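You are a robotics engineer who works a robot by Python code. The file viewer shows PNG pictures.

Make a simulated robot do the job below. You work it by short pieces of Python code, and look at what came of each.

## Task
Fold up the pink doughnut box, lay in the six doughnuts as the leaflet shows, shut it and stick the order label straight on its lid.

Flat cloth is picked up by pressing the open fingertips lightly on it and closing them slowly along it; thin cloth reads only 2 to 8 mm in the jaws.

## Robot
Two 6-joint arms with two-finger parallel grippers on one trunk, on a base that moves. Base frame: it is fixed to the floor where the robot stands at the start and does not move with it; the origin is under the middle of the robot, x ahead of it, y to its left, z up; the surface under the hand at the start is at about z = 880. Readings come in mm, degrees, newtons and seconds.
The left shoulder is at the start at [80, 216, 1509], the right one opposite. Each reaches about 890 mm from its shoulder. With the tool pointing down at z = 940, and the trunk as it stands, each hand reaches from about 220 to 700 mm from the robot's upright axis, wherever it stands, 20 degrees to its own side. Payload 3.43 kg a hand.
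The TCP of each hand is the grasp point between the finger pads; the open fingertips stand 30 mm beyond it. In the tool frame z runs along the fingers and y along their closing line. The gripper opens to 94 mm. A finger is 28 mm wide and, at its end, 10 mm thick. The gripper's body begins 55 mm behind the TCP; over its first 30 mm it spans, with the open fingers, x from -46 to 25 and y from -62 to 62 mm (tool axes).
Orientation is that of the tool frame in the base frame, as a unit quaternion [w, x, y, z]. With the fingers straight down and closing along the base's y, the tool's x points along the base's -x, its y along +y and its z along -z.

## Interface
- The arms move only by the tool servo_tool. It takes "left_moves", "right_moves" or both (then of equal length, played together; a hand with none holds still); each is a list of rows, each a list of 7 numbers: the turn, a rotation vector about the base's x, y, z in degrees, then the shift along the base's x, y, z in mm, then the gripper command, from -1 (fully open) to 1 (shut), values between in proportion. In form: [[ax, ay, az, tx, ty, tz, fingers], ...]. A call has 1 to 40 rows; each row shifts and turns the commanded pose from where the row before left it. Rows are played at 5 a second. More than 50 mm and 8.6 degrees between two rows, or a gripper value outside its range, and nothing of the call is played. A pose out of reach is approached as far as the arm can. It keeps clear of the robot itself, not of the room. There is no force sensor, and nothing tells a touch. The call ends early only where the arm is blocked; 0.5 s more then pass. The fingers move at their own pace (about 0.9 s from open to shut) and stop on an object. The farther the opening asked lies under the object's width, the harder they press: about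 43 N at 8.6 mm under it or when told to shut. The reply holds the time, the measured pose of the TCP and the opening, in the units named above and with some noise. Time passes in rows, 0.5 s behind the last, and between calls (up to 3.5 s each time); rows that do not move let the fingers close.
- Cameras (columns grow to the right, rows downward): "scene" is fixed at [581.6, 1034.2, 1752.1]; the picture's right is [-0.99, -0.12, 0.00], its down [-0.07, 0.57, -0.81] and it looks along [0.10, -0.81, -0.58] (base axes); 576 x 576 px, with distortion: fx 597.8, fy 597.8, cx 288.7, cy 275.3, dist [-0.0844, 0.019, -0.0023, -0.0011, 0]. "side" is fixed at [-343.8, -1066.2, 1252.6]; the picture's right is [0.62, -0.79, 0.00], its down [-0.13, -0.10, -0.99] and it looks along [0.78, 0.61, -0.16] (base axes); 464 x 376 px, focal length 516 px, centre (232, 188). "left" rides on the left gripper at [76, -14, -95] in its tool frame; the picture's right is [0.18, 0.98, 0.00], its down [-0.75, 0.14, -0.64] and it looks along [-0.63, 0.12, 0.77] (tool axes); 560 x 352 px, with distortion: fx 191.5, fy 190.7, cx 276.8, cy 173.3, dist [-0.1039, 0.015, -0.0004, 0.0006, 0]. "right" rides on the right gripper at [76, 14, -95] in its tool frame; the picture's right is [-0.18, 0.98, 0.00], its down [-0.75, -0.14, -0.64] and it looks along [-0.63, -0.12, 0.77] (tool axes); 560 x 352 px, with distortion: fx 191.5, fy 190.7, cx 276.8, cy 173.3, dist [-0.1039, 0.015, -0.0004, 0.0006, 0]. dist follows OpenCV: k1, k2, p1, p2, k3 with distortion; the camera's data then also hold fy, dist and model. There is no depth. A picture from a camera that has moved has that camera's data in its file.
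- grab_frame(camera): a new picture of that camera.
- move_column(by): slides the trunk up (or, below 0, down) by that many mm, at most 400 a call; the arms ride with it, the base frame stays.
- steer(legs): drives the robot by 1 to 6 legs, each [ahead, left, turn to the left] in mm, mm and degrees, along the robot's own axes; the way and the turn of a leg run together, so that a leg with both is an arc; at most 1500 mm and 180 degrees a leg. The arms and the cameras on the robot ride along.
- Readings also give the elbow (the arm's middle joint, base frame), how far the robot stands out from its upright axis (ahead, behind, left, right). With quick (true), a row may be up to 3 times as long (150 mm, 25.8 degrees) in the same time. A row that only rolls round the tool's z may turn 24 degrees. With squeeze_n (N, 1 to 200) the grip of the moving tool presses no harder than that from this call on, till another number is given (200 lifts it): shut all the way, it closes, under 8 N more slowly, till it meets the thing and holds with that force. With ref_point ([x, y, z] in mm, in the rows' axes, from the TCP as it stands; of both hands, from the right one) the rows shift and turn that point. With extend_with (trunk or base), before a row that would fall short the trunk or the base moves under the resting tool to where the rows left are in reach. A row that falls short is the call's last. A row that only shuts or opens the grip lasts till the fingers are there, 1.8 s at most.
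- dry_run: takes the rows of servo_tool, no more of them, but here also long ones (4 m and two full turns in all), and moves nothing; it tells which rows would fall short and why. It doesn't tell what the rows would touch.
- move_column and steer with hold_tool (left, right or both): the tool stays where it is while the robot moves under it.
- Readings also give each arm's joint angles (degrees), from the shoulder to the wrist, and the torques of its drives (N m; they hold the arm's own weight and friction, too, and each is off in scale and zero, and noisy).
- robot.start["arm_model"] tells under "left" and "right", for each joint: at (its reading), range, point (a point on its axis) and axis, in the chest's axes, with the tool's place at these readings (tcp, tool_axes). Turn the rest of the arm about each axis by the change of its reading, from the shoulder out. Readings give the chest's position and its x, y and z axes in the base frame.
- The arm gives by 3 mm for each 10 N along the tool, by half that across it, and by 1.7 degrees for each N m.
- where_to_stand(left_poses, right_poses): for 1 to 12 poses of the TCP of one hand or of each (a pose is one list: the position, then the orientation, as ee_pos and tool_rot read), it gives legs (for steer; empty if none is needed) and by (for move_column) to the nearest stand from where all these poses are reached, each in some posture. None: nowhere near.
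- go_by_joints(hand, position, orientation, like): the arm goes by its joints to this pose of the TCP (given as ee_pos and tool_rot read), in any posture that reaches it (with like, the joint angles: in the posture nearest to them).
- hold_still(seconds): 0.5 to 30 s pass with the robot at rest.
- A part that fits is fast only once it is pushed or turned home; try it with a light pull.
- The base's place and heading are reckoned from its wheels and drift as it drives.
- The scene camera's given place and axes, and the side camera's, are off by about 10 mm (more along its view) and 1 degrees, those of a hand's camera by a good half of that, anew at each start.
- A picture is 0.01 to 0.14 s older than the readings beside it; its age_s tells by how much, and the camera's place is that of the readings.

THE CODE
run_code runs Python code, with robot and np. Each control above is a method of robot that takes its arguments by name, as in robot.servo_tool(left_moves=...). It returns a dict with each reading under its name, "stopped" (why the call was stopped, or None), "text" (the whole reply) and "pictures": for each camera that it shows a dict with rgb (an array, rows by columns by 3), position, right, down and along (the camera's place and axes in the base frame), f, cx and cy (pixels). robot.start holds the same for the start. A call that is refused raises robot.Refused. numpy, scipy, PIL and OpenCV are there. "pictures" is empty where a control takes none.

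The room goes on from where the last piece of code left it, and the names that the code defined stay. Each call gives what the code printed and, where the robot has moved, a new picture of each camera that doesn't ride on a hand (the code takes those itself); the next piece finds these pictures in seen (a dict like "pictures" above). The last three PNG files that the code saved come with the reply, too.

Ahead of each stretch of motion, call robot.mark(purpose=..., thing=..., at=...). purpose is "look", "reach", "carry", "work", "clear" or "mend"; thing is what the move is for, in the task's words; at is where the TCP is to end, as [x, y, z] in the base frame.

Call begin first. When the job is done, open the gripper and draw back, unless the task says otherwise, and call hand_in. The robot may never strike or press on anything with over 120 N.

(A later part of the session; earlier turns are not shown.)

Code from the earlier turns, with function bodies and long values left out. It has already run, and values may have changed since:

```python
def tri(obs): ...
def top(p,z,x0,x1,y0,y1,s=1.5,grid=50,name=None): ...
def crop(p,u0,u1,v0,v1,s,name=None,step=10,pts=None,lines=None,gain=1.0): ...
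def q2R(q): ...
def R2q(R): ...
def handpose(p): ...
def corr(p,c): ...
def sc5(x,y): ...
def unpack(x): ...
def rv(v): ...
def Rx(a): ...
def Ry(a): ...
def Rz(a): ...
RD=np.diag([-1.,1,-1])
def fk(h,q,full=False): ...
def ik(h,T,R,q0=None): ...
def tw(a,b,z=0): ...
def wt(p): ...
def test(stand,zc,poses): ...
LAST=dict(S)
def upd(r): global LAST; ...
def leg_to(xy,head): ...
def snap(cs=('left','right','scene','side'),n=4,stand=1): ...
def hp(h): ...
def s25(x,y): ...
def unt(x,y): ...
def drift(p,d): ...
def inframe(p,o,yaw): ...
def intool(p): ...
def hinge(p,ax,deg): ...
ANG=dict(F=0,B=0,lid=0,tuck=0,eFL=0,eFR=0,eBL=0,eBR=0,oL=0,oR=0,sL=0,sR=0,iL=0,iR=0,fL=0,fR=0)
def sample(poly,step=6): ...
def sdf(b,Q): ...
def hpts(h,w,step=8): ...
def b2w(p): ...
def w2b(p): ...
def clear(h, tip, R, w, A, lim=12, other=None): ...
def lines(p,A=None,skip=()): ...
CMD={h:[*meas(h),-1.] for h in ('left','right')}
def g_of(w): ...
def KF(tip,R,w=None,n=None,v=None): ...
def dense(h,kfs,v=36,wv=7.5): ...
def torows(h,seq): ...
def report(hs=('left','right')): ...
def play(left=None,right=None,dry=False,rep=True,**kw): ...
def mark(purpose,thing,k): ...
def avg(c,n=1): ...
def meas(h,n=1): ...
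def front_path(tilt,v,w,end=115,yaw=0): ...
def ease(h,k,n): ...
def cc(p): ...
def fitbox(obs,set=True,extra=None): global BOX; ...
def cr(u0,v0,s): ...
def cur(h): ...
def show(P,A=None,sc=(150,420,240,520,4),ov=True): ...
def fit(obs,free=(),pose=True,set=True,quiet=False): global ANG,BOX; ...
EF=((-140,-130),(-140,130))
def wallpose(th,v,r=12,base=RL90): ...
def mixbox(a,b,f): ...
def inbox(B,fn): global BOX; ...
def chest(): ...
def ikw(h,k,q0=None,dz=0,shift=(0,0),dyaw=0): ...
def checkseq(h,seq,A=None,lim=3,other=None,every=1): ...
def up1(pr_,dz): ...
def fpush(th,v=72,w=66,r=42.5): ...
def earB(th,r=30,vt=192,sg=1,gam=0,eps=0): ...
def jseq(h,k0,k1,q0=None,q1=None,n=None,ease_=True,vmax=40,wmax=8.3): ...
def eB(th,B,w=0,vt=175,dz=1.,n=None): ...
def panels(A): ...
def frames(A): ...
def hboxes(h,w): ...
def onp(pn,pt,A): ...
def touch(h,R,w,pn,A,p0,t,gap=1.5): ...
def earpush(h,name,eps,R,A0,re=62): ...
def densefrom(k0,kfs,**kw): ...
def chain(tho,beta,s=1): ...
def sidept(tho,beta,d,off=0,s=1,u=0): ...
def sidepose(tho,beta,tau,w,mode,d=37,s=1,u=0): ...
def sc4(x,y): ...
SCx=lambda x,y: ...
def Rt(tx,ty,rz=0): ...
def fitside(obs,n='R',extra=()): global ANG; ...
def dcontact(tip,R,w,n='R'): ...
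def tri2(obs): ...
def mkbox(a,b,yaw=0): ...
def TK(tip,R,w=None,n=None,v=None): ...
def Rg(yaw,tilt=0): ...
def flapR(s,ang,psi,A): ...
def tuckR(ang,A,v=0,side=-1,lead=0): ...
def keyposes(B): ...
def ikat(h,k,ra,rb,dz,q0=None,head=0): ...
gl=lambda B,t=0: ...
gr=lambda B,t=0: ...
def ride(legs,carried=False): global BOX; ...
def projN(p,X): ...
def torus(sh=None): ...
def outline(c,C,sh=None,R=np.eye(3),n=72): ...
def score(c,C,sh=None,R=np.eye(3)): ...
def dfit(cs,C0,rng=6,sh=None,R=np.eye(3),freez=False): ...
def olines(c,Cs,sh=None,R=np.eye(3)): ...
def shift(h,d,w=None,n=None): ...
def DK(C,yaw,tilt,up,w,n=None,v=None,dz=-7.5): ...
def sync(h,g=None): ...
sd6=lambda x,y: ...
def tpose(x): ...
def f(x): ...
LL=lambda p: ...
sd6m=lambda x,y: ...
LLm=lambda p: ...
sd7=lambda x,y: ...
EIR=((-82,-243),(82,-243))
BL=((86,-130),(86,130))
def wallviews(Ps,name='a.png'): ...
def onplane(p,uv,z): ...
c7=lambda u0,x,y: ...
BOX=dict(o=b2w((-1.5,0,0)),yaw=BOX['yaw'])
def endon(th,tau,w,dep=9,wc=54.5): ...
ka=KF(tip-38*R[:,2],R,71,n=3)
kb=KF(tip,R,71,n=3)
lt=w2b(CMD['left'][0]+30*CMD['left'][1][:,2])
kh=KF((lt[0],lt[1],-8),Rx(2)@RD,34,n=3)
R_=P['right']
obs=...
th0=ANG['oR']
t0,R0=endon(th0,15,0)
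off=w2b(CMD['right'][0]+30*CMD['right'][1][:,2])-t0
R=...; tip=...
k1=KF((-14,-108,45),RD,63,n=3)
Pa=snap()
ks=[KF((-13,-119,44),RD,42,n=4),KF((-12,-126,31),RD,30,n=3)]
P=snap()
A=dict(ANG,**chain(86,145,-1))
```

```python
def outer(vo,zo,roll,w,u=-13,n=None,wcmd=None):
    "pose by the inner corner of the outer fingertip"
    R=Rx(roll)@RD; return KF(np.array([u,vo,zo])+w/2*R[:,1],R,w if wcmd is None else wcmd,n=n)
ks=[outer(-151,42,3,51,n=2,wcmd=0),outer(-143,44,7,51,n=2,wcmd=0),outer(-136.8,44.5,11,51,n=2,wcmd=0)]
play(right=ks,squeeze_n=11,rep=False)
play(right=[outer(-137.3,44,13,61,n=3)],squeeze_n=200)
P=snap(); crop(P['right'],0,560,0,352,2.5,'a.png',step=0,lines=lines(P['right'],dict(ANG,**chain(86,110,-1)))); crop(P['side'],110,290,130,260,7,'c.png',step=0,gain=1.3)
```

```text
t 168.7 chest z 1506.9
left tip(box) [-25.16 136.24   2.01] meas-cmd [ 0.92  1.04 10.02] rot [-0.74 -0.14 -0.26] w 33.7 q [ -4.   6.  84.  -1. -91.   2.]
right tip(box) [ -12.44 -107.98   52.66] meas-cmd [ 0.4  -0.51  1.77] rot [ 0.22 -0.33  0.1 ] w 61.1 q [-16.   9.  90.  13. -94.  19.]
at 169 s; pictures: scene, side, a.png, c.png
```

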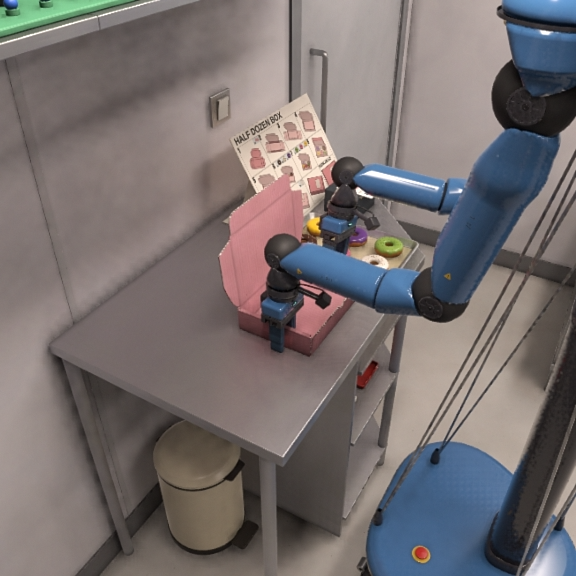

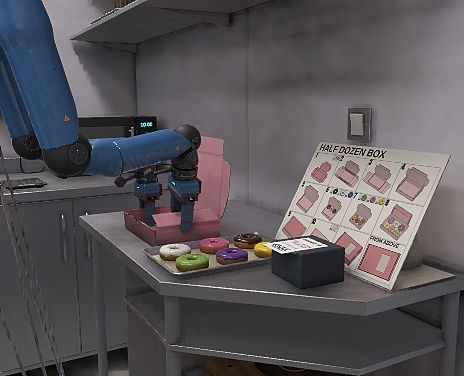

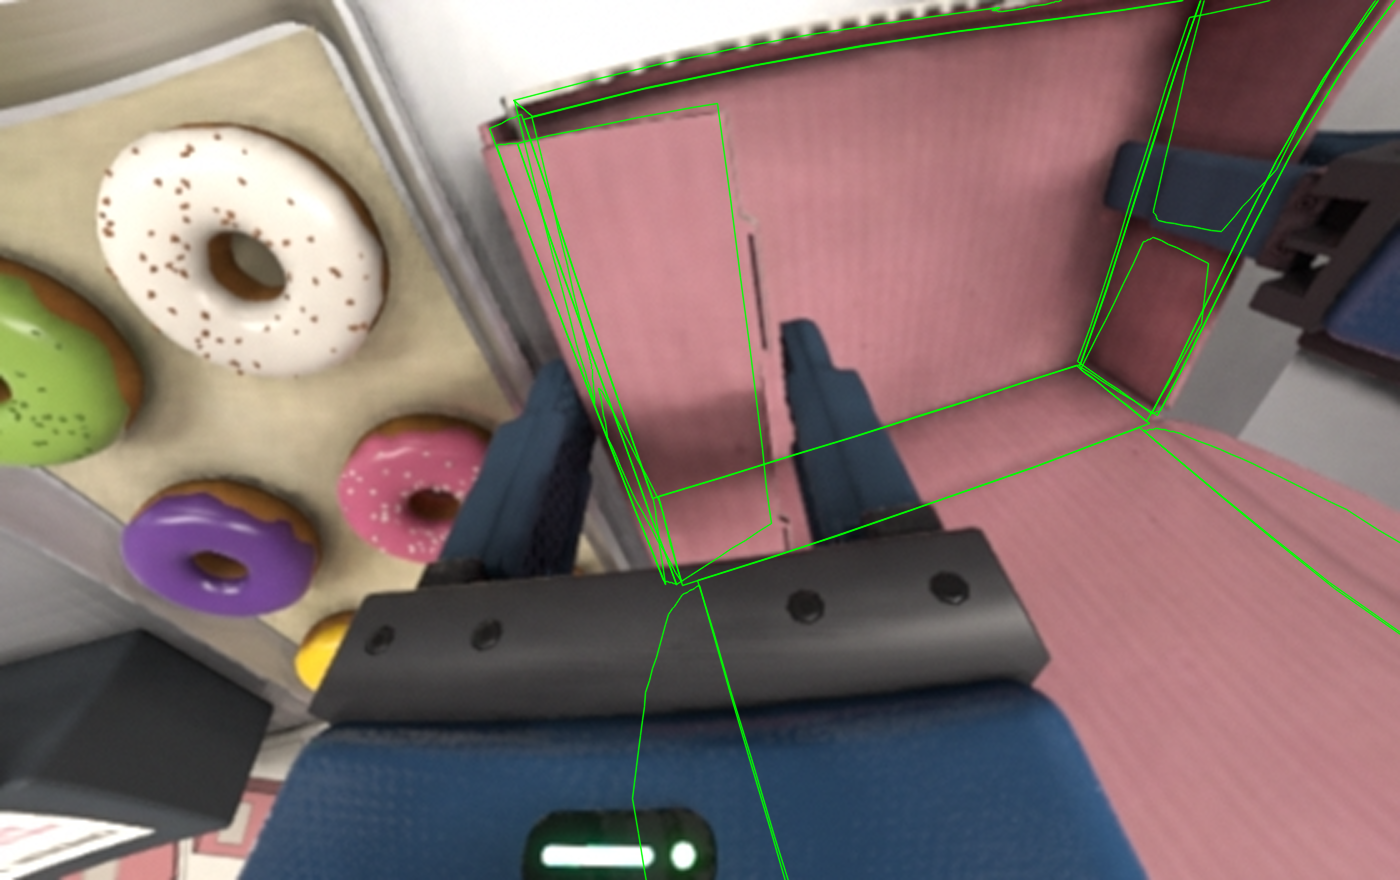

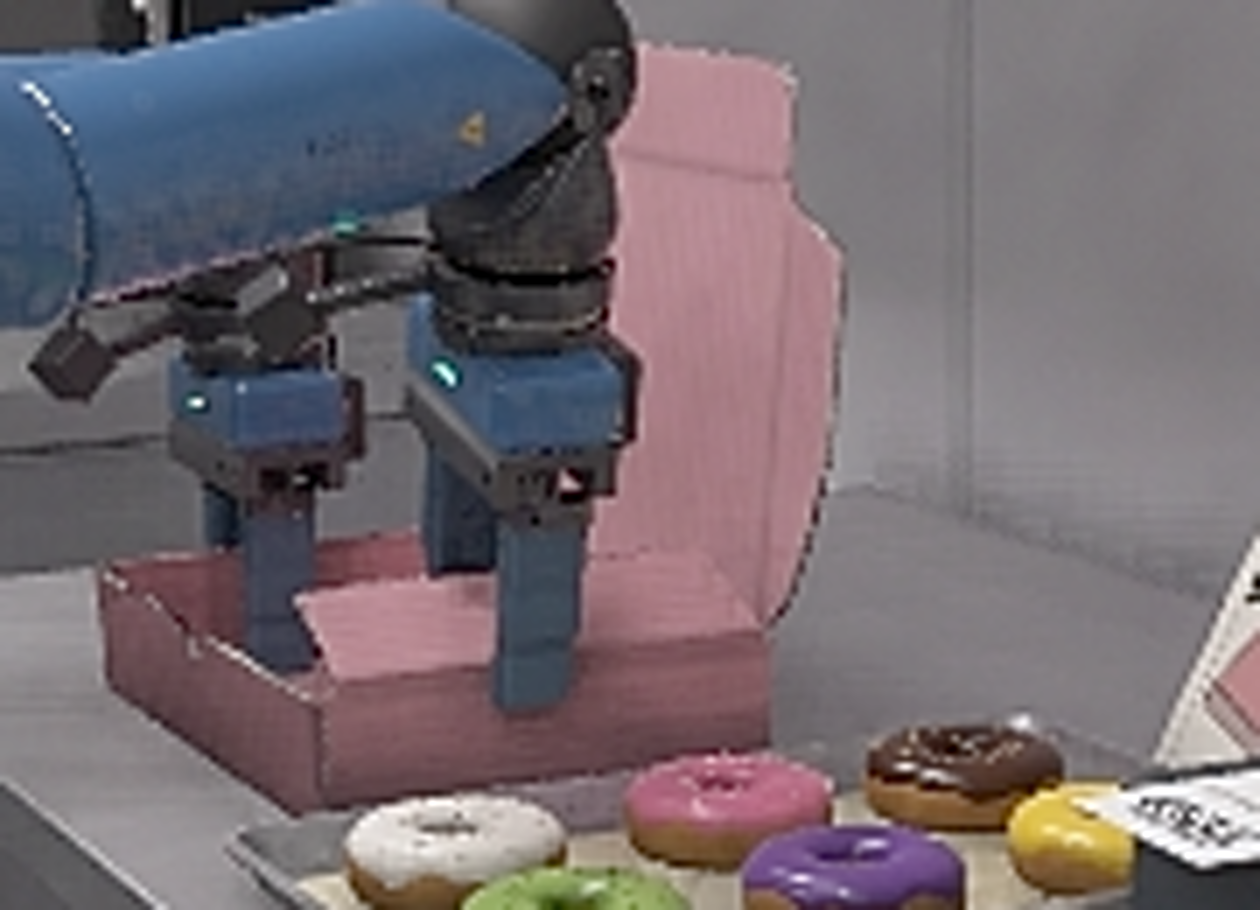

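```python
ks=[outer(-137.3,44,18,70,n=2),outer(-137.3,44,41,70,n=3),outer(-137.3,44,41,46,n=4)]
print([ikw('right',k)[0].round(0) for k in ks])
play(right=ks)
P=snap(); crop(P['right'],0,560,0,352,2.5,'a.png',step=0,lines=lines(P['right'],dict(ANG,**chain(86,70,-1)))); crop(P['side'],110,290,130,260,7,'c.png',step=0,gain=1.3)
```

```text
[array([-14.,   8.,   0.,  89.,  17., -92.,  17.]), array([ -1.,   6.,   0.,  86.,  41., -89.,   4.]), array([ -0.,   6.,   0.,  85.,  41., -89.,   2.])]
t 171.0 chest z 1506.9
left tip(box) [-25.12 136.14   2.01] meas-cmd [ 0.96  0.94 10.02] rot [-0.73 -0.14 -0.28] w 33.7 q [ -4.   6.  84.  -1. -91.   2.]
right tip(box) [ -12.27 -120.02   59.45] meas-cmd [ 0.77 -0.05  0.38] rot [-0.07 -0.04  0.16] w 45.6 q [  0.   6.  85.  41. -90.   2.]
at 171 s; pictures: scene, side, a.png, c.png
```

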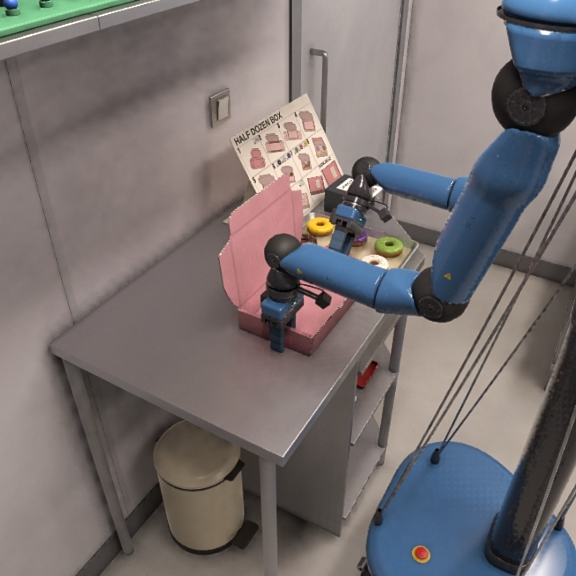

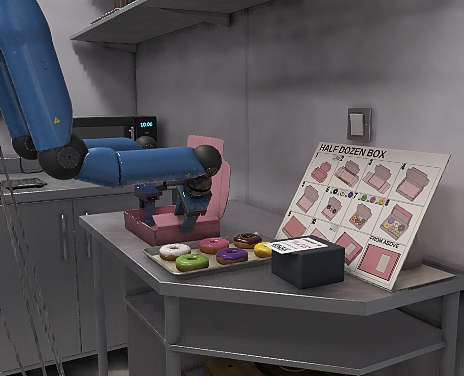

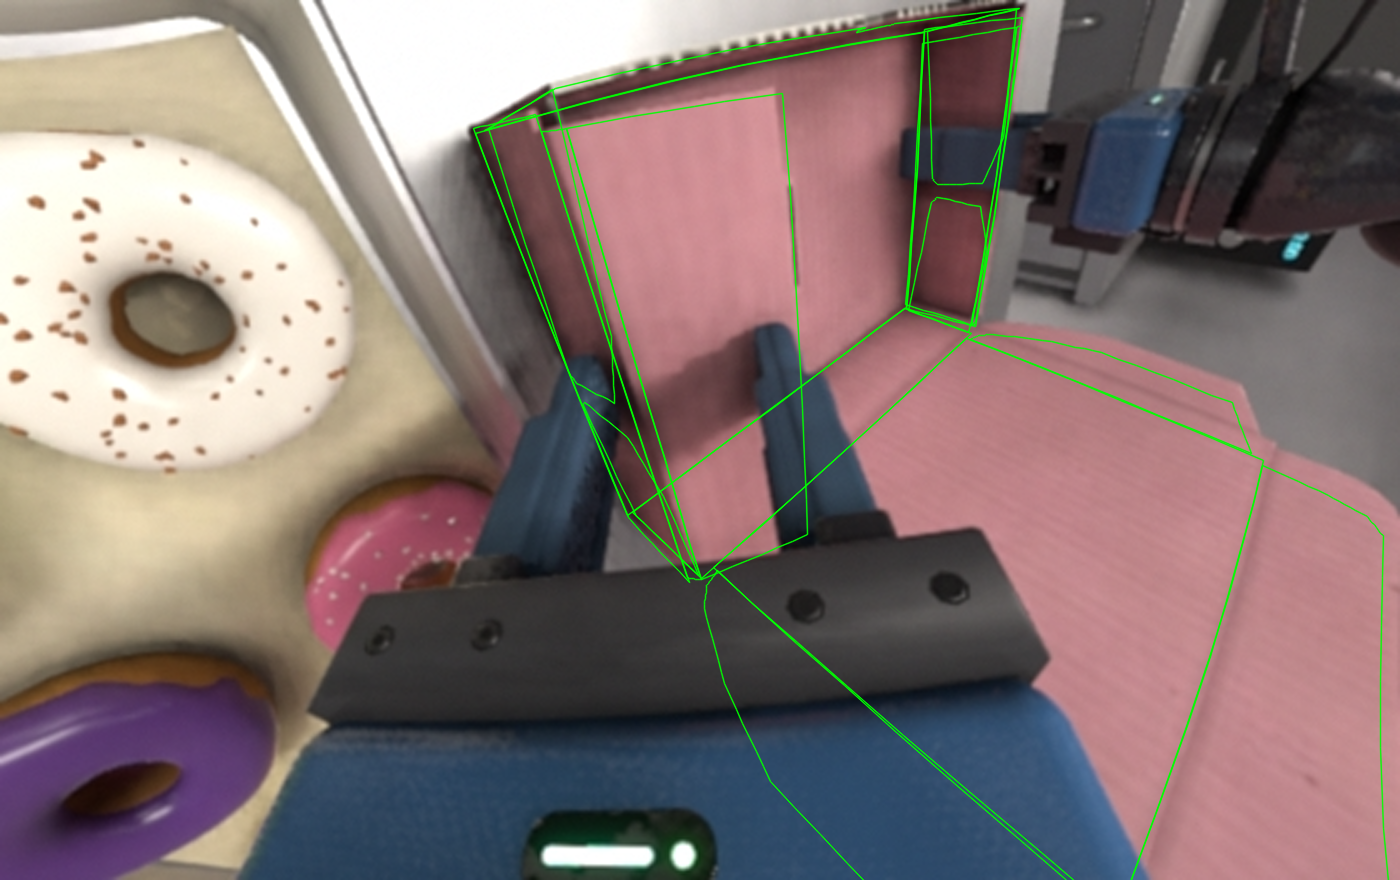

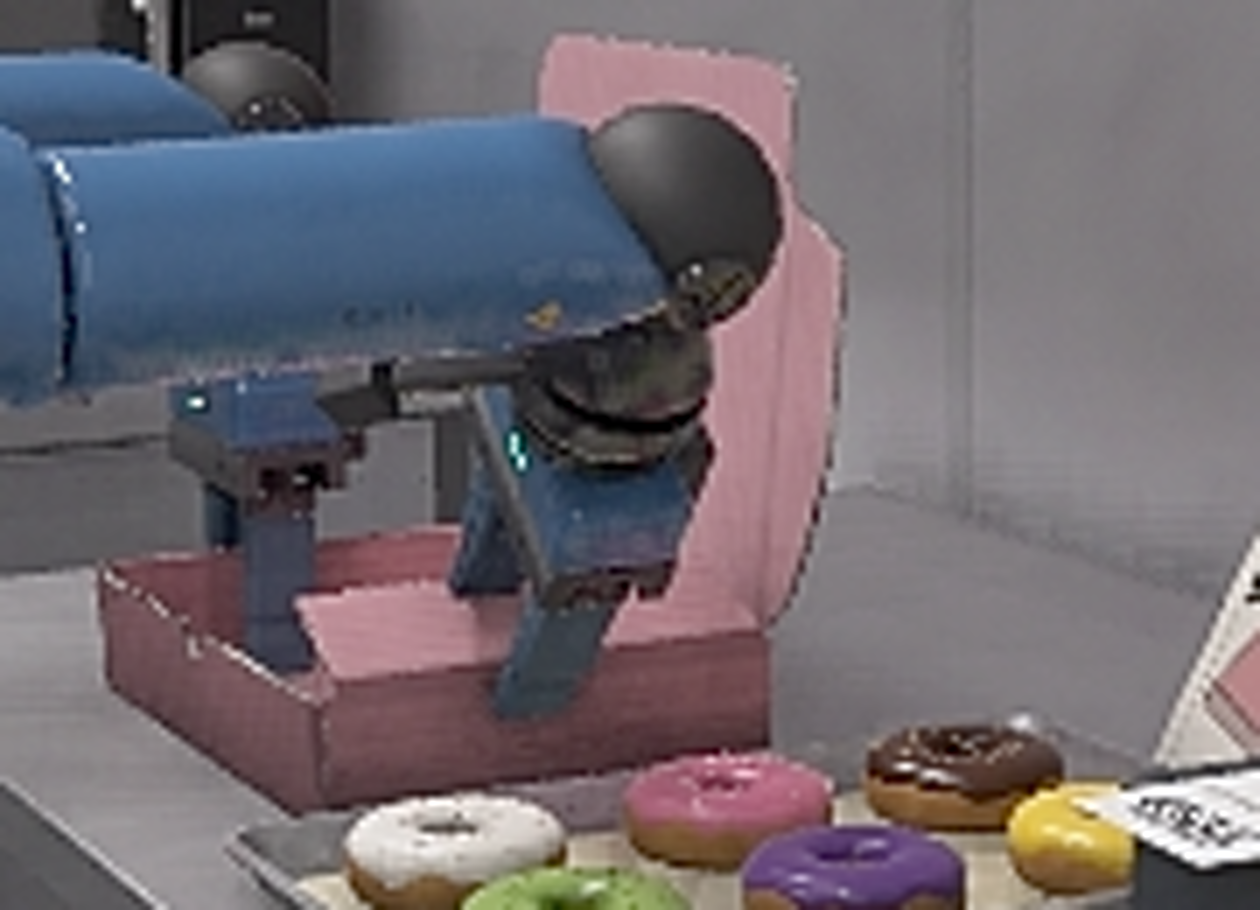

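```python
import inspect
report()
print(BOX,ANG)
P=snap()
show(P,ANG)
```

```text
left tip(box) [-25.12 136.14   2.01] meas-cmd [ 0.96  0.94 10.02] rot [-0.73 -0.14 -0.28] w 33.7 q [ -4.   6.  84.  -1. -91.   2.]
right tip(box) [ -12.27 -120.02   59.45] meas-cmd [ 0.77 -0.05  0.38] rot [-0.07 -0.04  0.16] w 45.6 q [  0.   6.  85.  41. -90.   2.]
{'o': array([674.39, -42.47, 881.  ]), 'yaw': np.float64(-24.147758620760023)} {'F': 84, 'B': 83.5, 'lid': np.float64(0.09973976838531694), 'tuck': 0, 'eFL': 90, 'eFR': 85, 'eBL': 90, 'eBR': 85, 'oL': 90, 'oR': np.float64(53.64941864223999), 'sL': 90, 'sR': np.float64(61.23209528338417), 'iL': 90, 'iR': np.float64(61.23209528338417), 'fL': 0, 'fR': 0}
at 171 s; pictures: a.png, b.png, c.png
```

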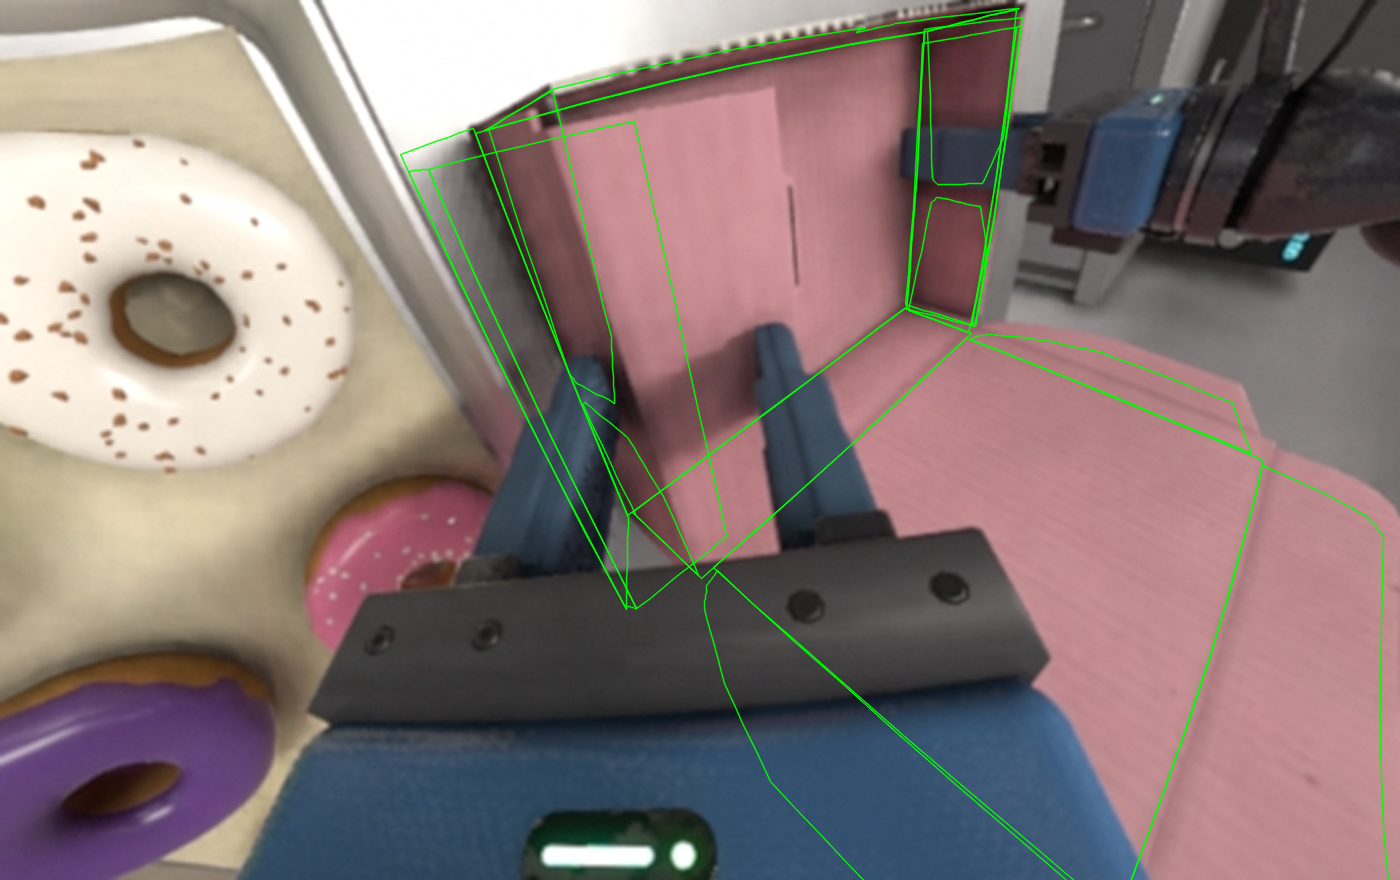

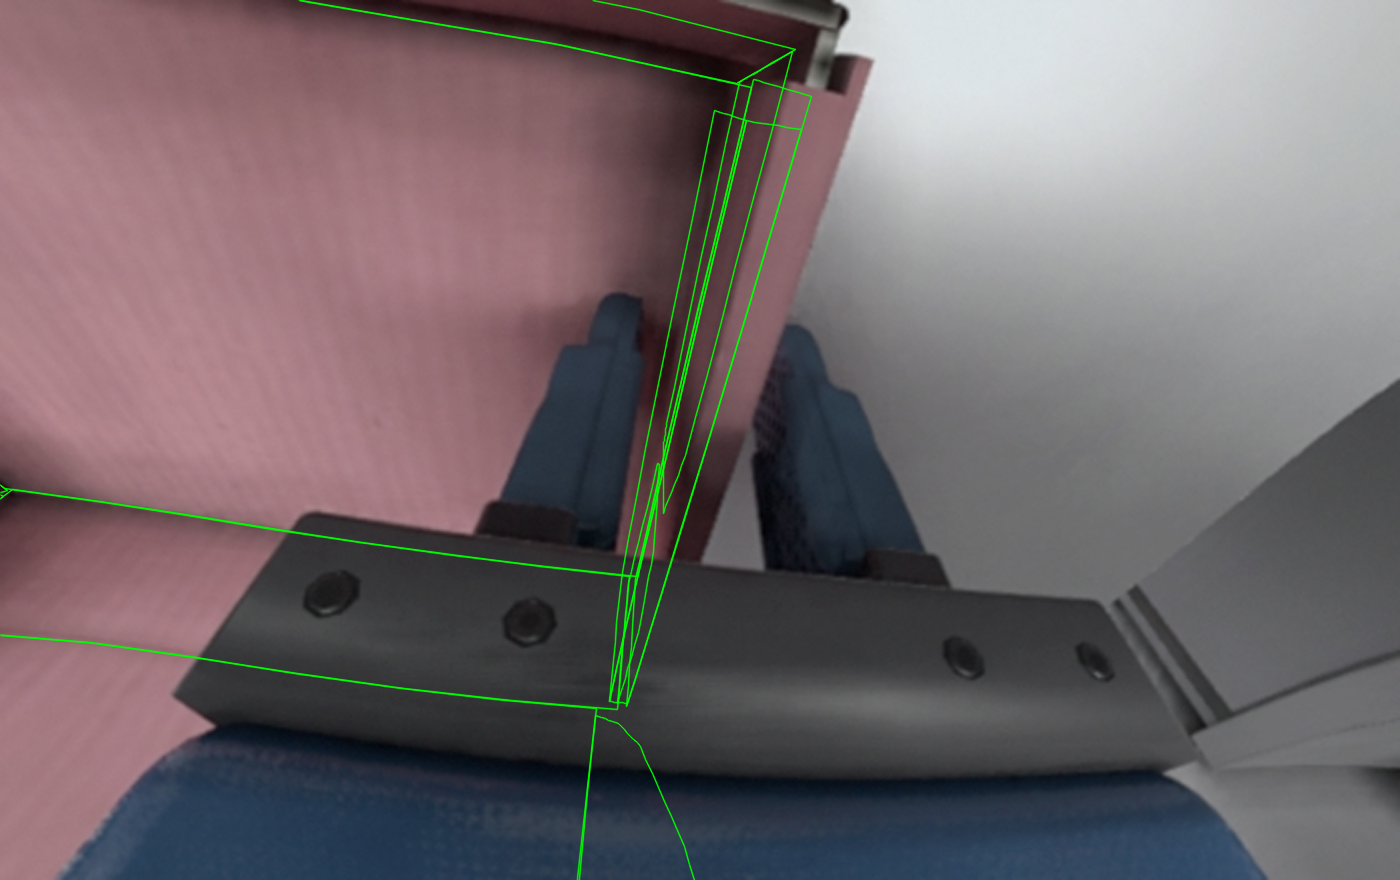

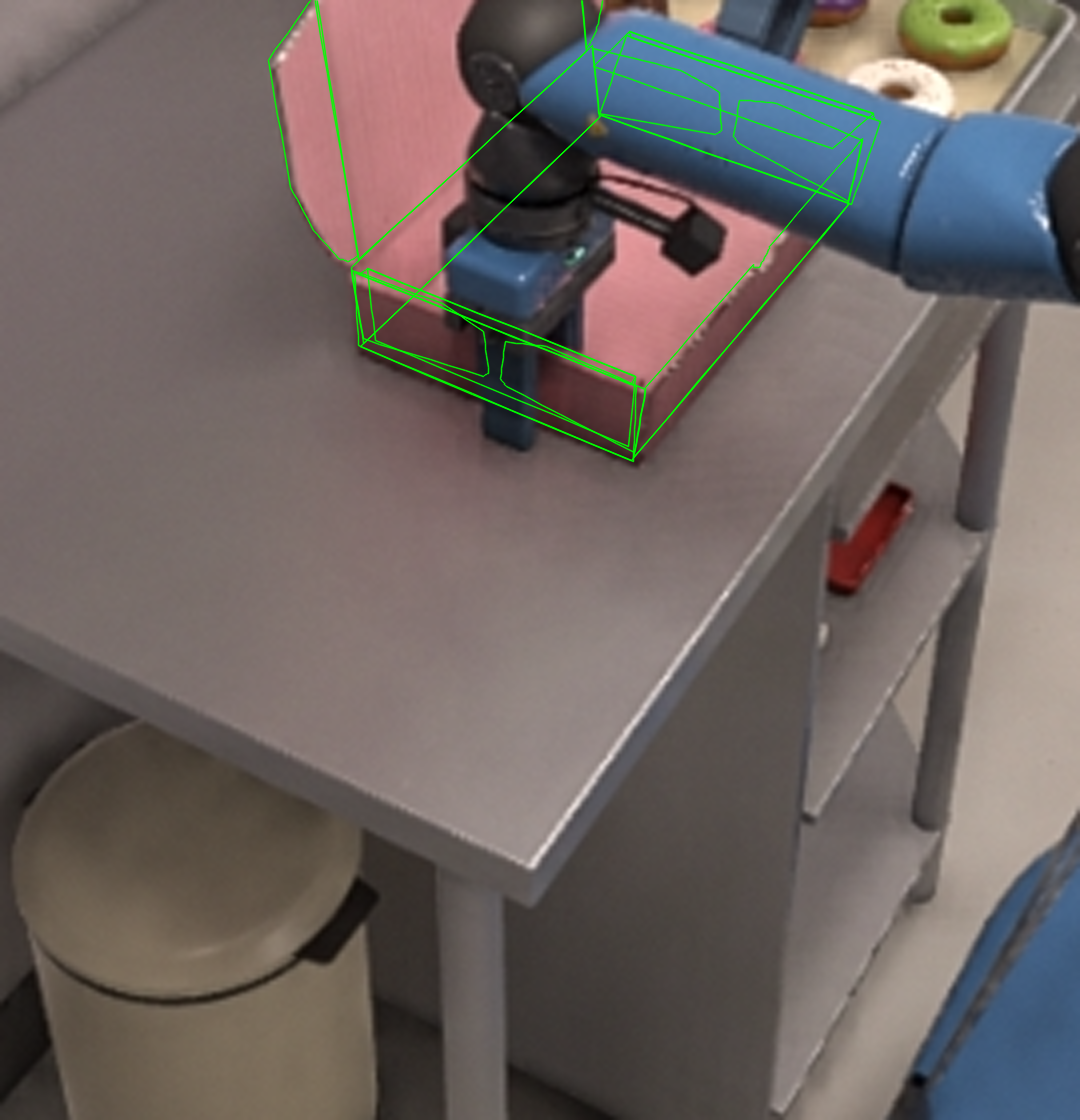

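```python
crop(P['side'],110,290,130,260,7,'a.png',step=0)
```

```text
at 171 s; pictures: a.png
```

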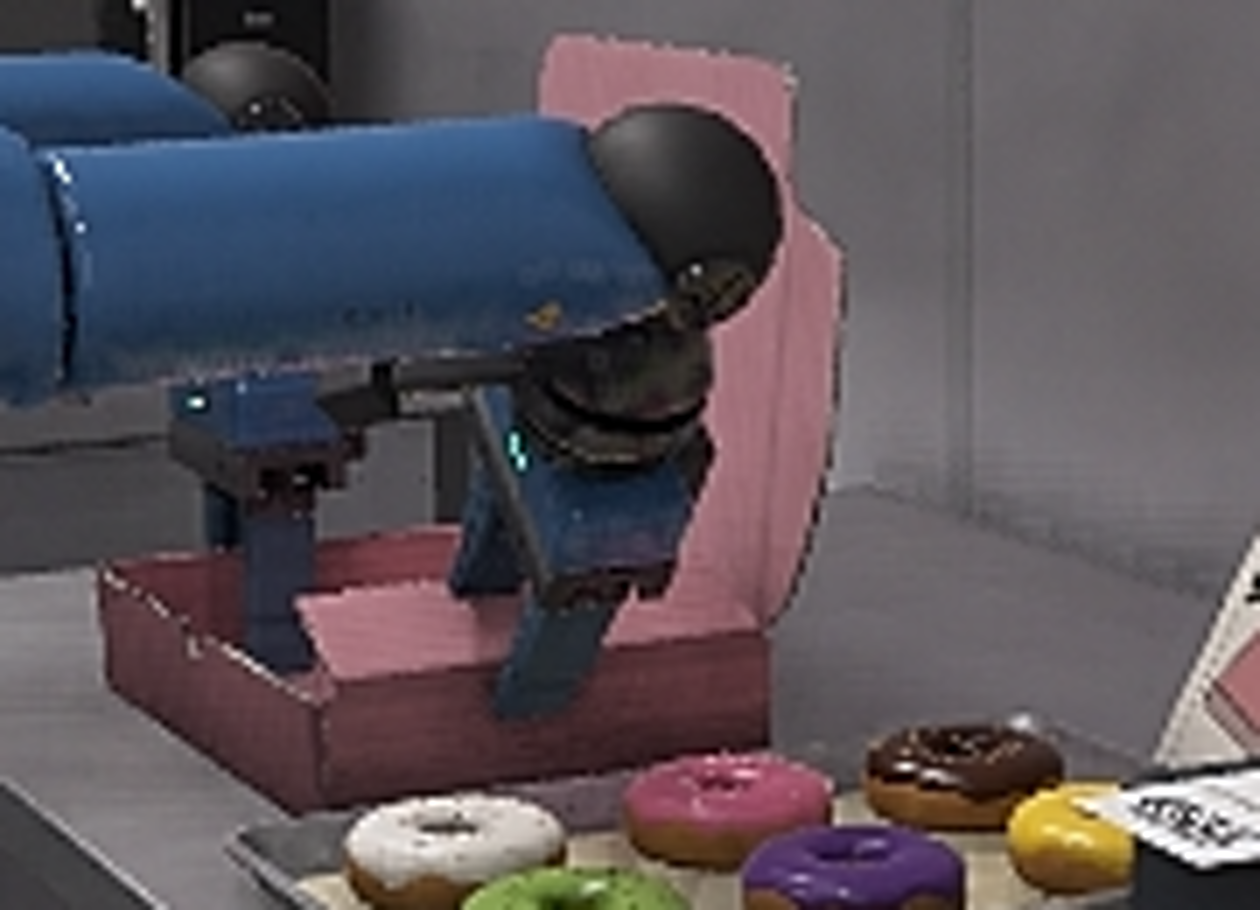

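```python
ks=[outer(-137.3,44,41,40,n=2),outer(-138,44,25,36,n=3),outer(-139.5,44,10,33.5,n=3),outer(-140.5,44,0,31.5,n=2)]
mark('work','right side wall of the doughnut box',ks[-1])
r=play(right=ks)
P=snap()
crop(P['right'],100,460,0,250,4,'a.png',step=0,gain=1.2)
crop(P['side'],110,290,130,260,7,'b.png',step=0)
```

```text
t 173.4 chest z 1506.2
left tip(box) [-25.01 136.22   1.99] meas-cmd [ 1.07  1.06 10.  ] rot [-0.8  -0.14 -0.3 ] w 34.0 q [ -4.   6.  84.  -1. -91.   2.]
right tip(box) [ -13.32 -123.07   46.13] meas-cmd [-0.46  1.6   2.13] rot [ 0.16 -0.27 -0.02] w 32.0 q [-20.  11.  87.   0. -97.  22.]
at 173 s; pictures: scene, side, a.png, b.png
```

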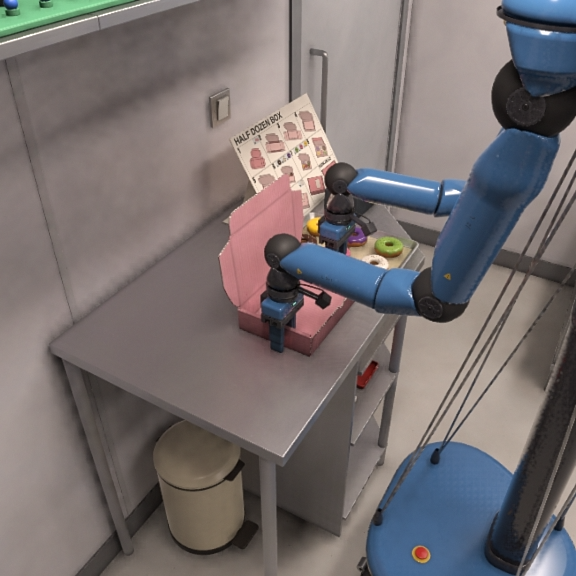

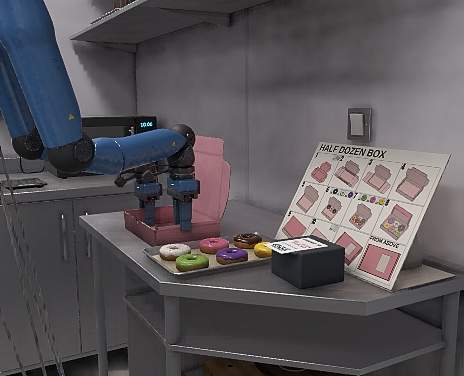

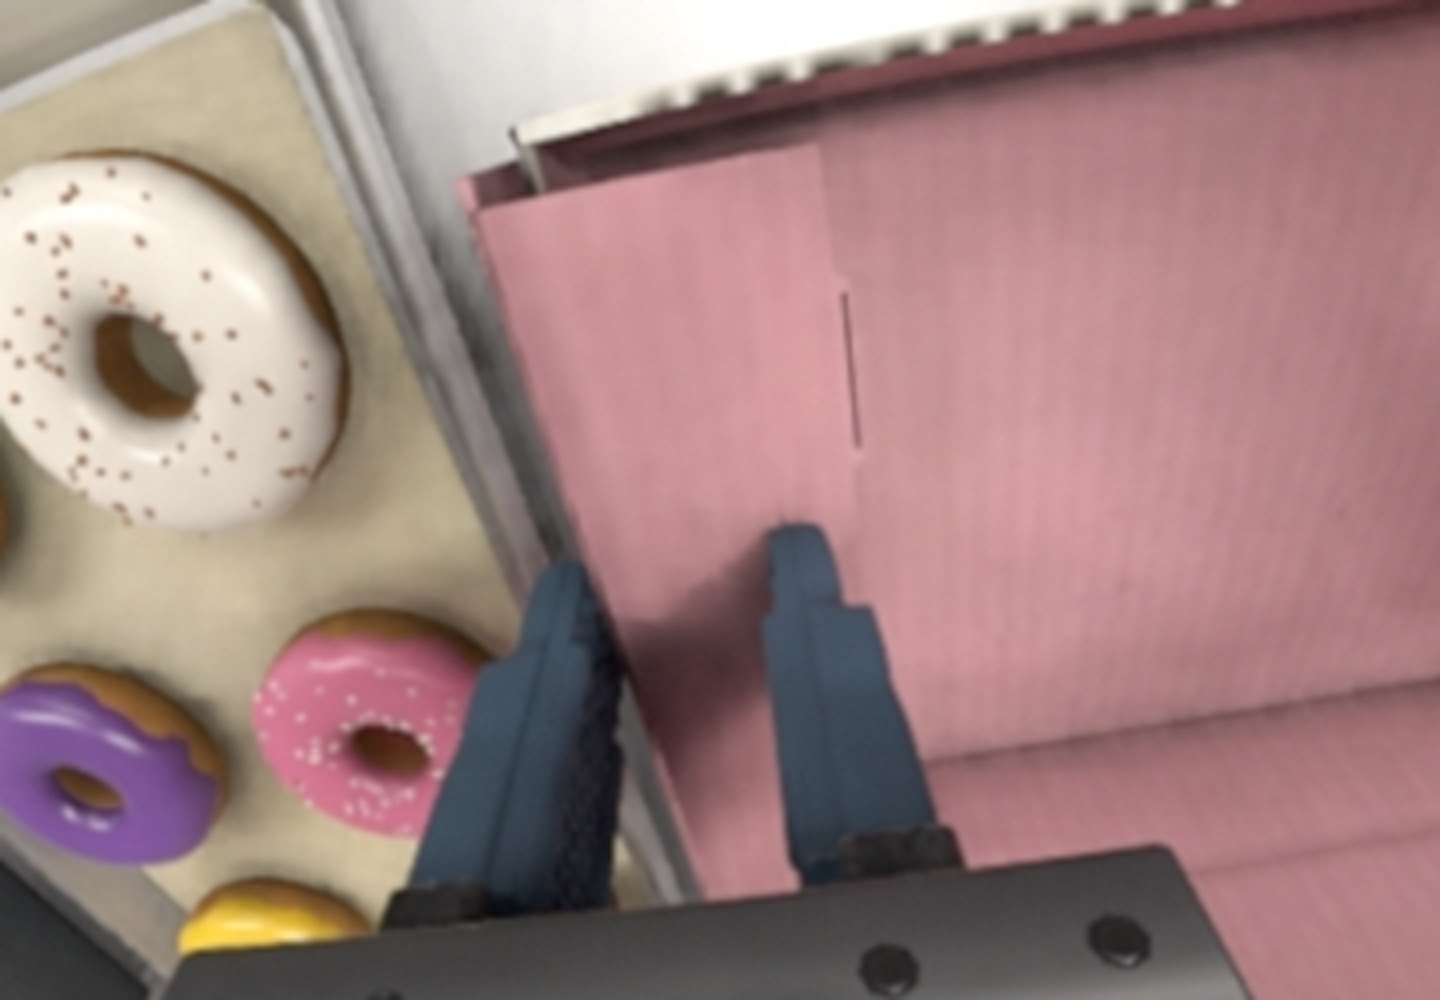

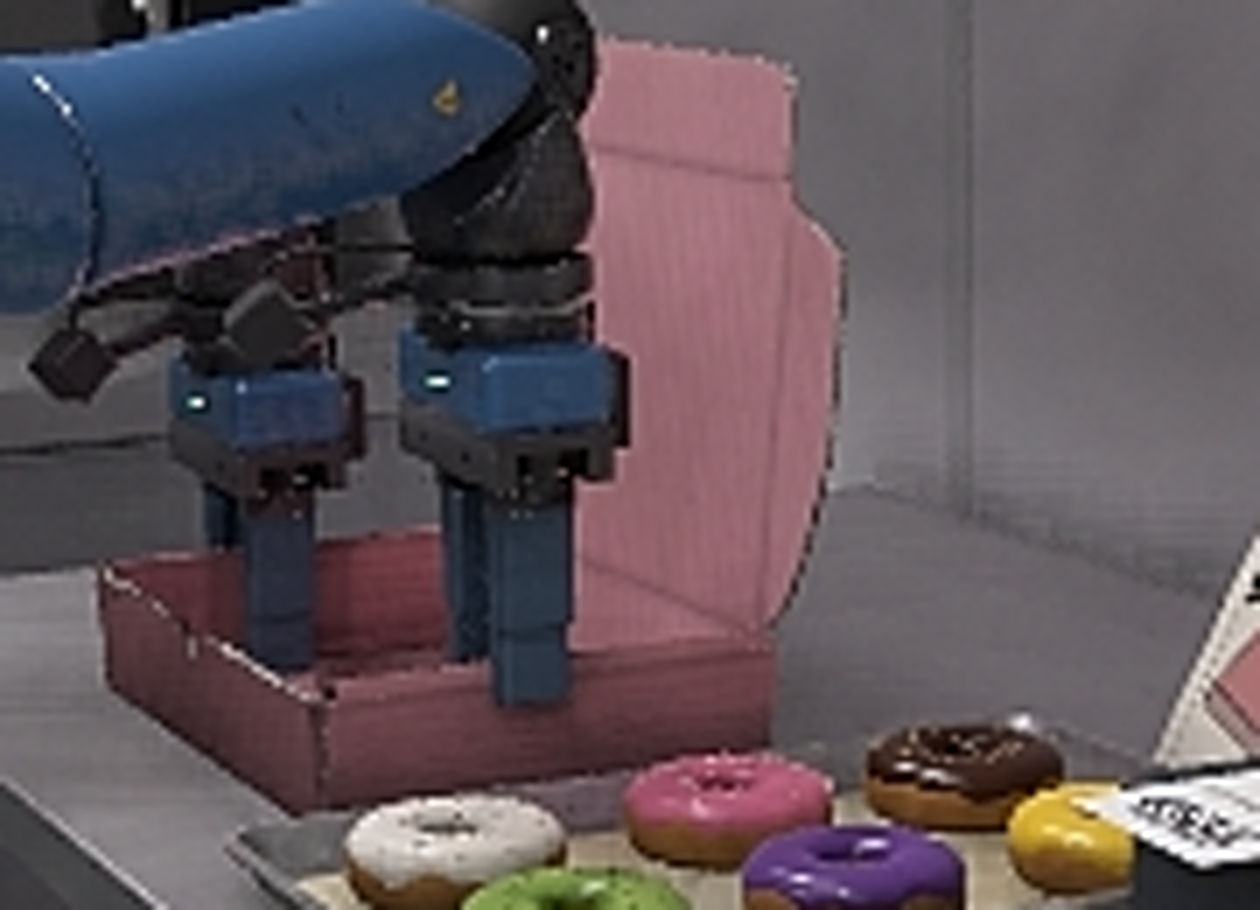

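```python
ks=[KF((-12,-126,31),RD,30,n=3)]
r=play(right=ks)
P=snap()
crop(P['right'],100,460,0,250,4,'a.png',step=0,gain=1.2)
crop(P['side'],110,290,130,260,7,'b.png',step=0)
```

```text
t 174.5 chest z 1506.2
left tip(box) [-25.61 135.99   1.97] meas-cmd [0.45 0.79 9.98] rot [-0.73 -0.18 -0.27] w 34.1 q [ -4.   6.  84.  -1. -91.   2.]
right tip(box) [ -12.17 -123.55   33.55] meas-cmd [-0.21  2.29  2.55] rot [ 0.3  -0.09  0.11] w 30.3 q [-20.  11.  84.   0. -95.  22.]
at 175 s; pictures: scene, side, a.png, b.png
```

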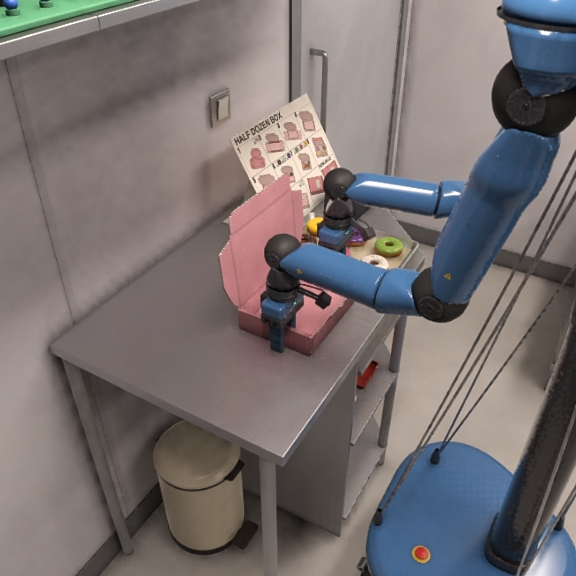

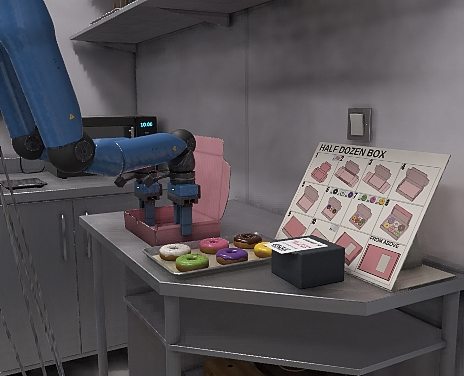

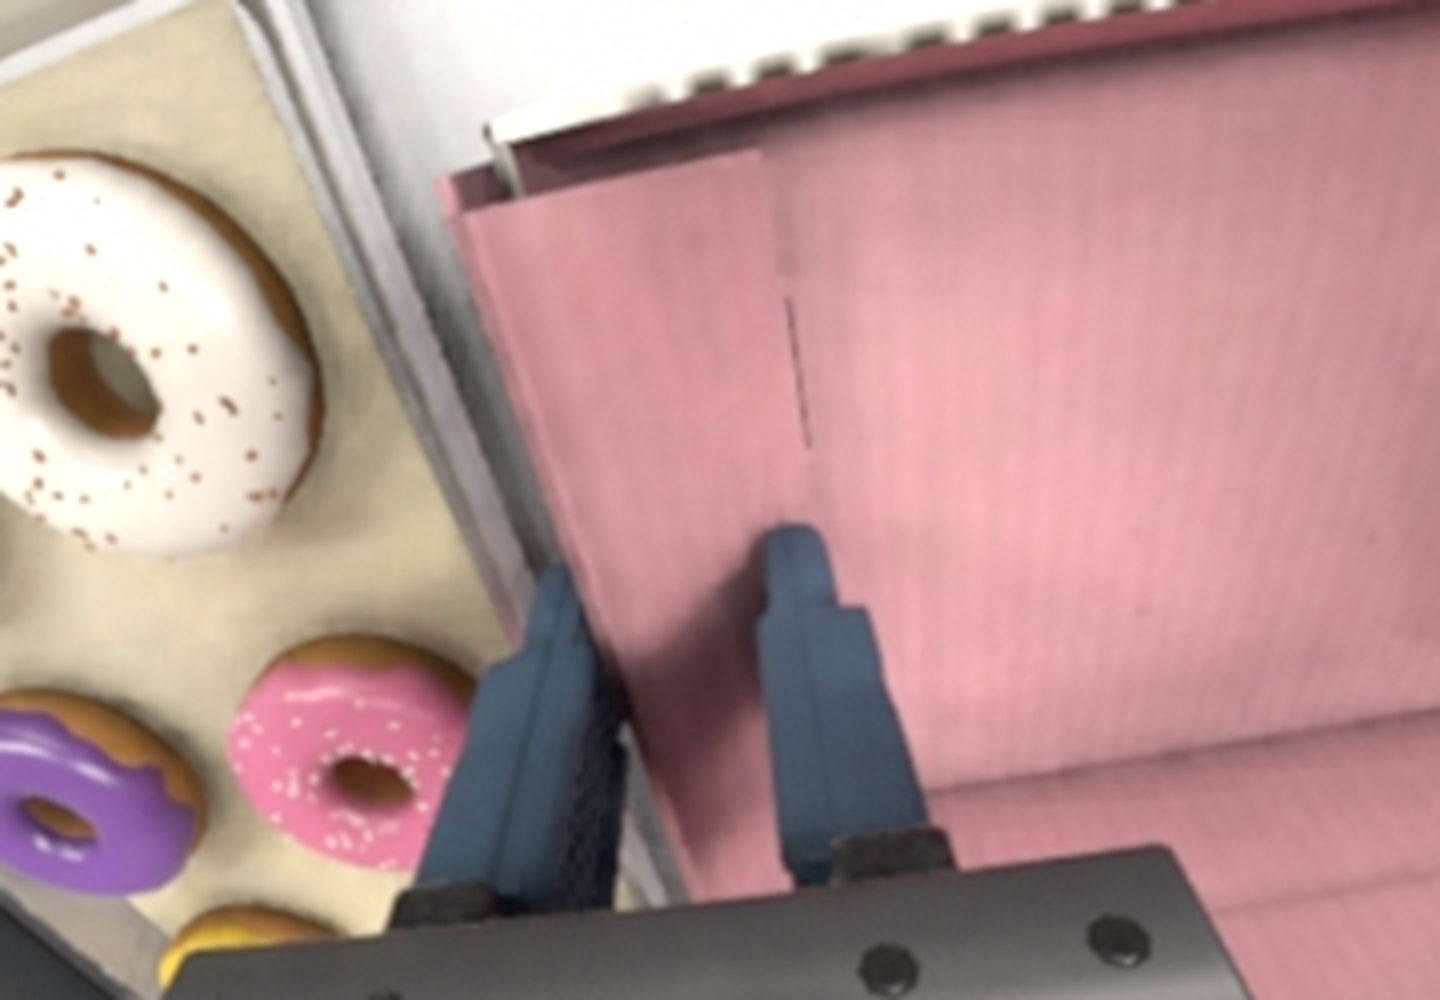

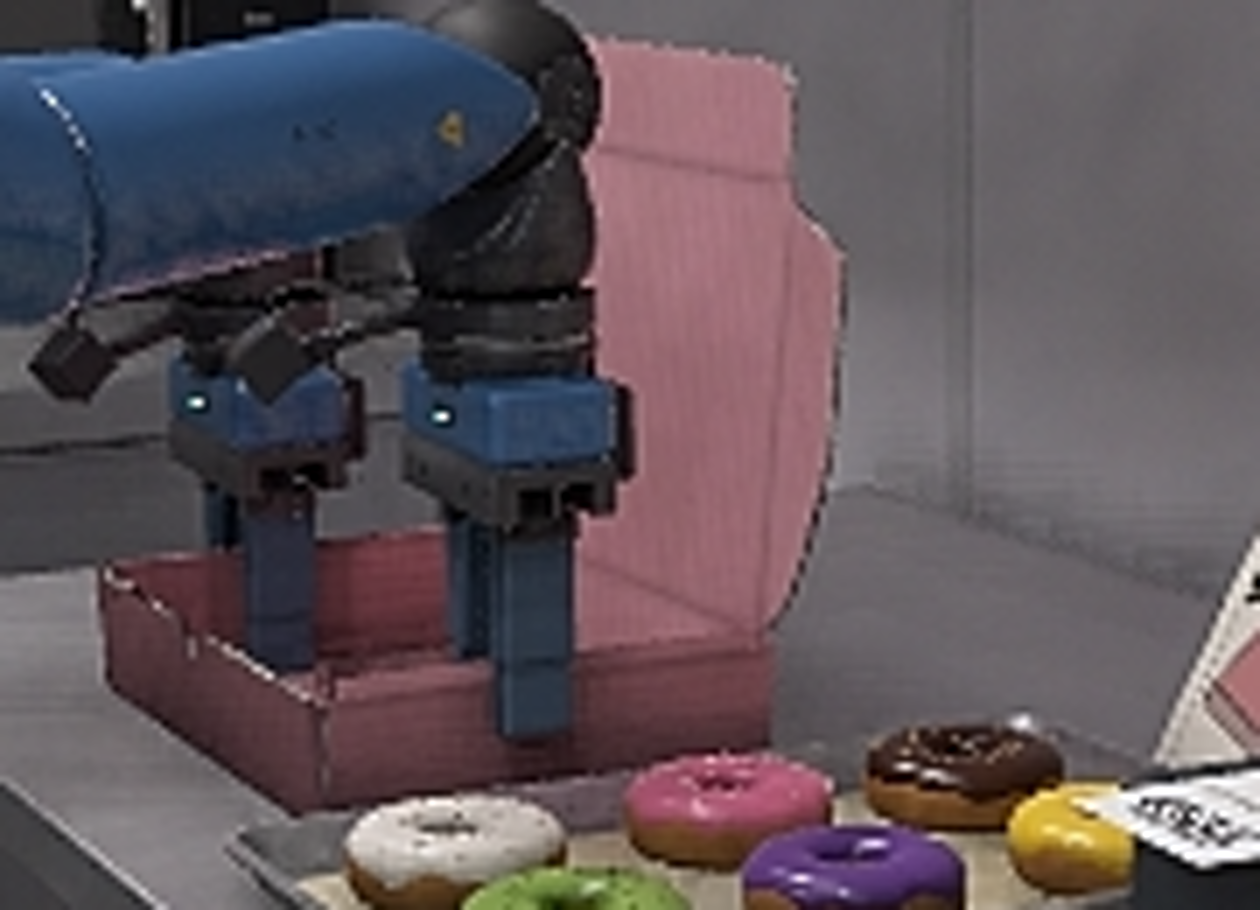

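```python
ks=[KF((-10,-128.5,21),Rx(-2)@RD,27,n=2),KF((-8,-132,13),Rx(-5)@RD,22,n=3)]
r=play(right=ks)
P=snap()
crop(P['right'],100,460,0,250,4,'a.png',step=0,gain=1.2)
crop(P['side'],110,290,130,260,7,'b.png',step=0)
crop(P['left'],0,400,0,250,3.5,'c.png',step=0,gain=1.4)
```

```text
t 175.9 chest z 1506.2
left tip(box) [-25.49 135.91   1.95] meas-cmd [0.57 0.72 9.97] rot [-0.74 -0.18 -0.27] w 34.1 q [ -4.   6.  84.  -1. -91.   2.]
right tip(box) [  -7.68 -129.46   14.21] meas-cmd [0.32 2.3  1.23] rot [ 0.46 -0.01 -0.09] w 21.4 q [-22.  13.  78.  -4. -93.  24.]
at 176 s; pictures: scene, side, a.png, b.png, c.png
```

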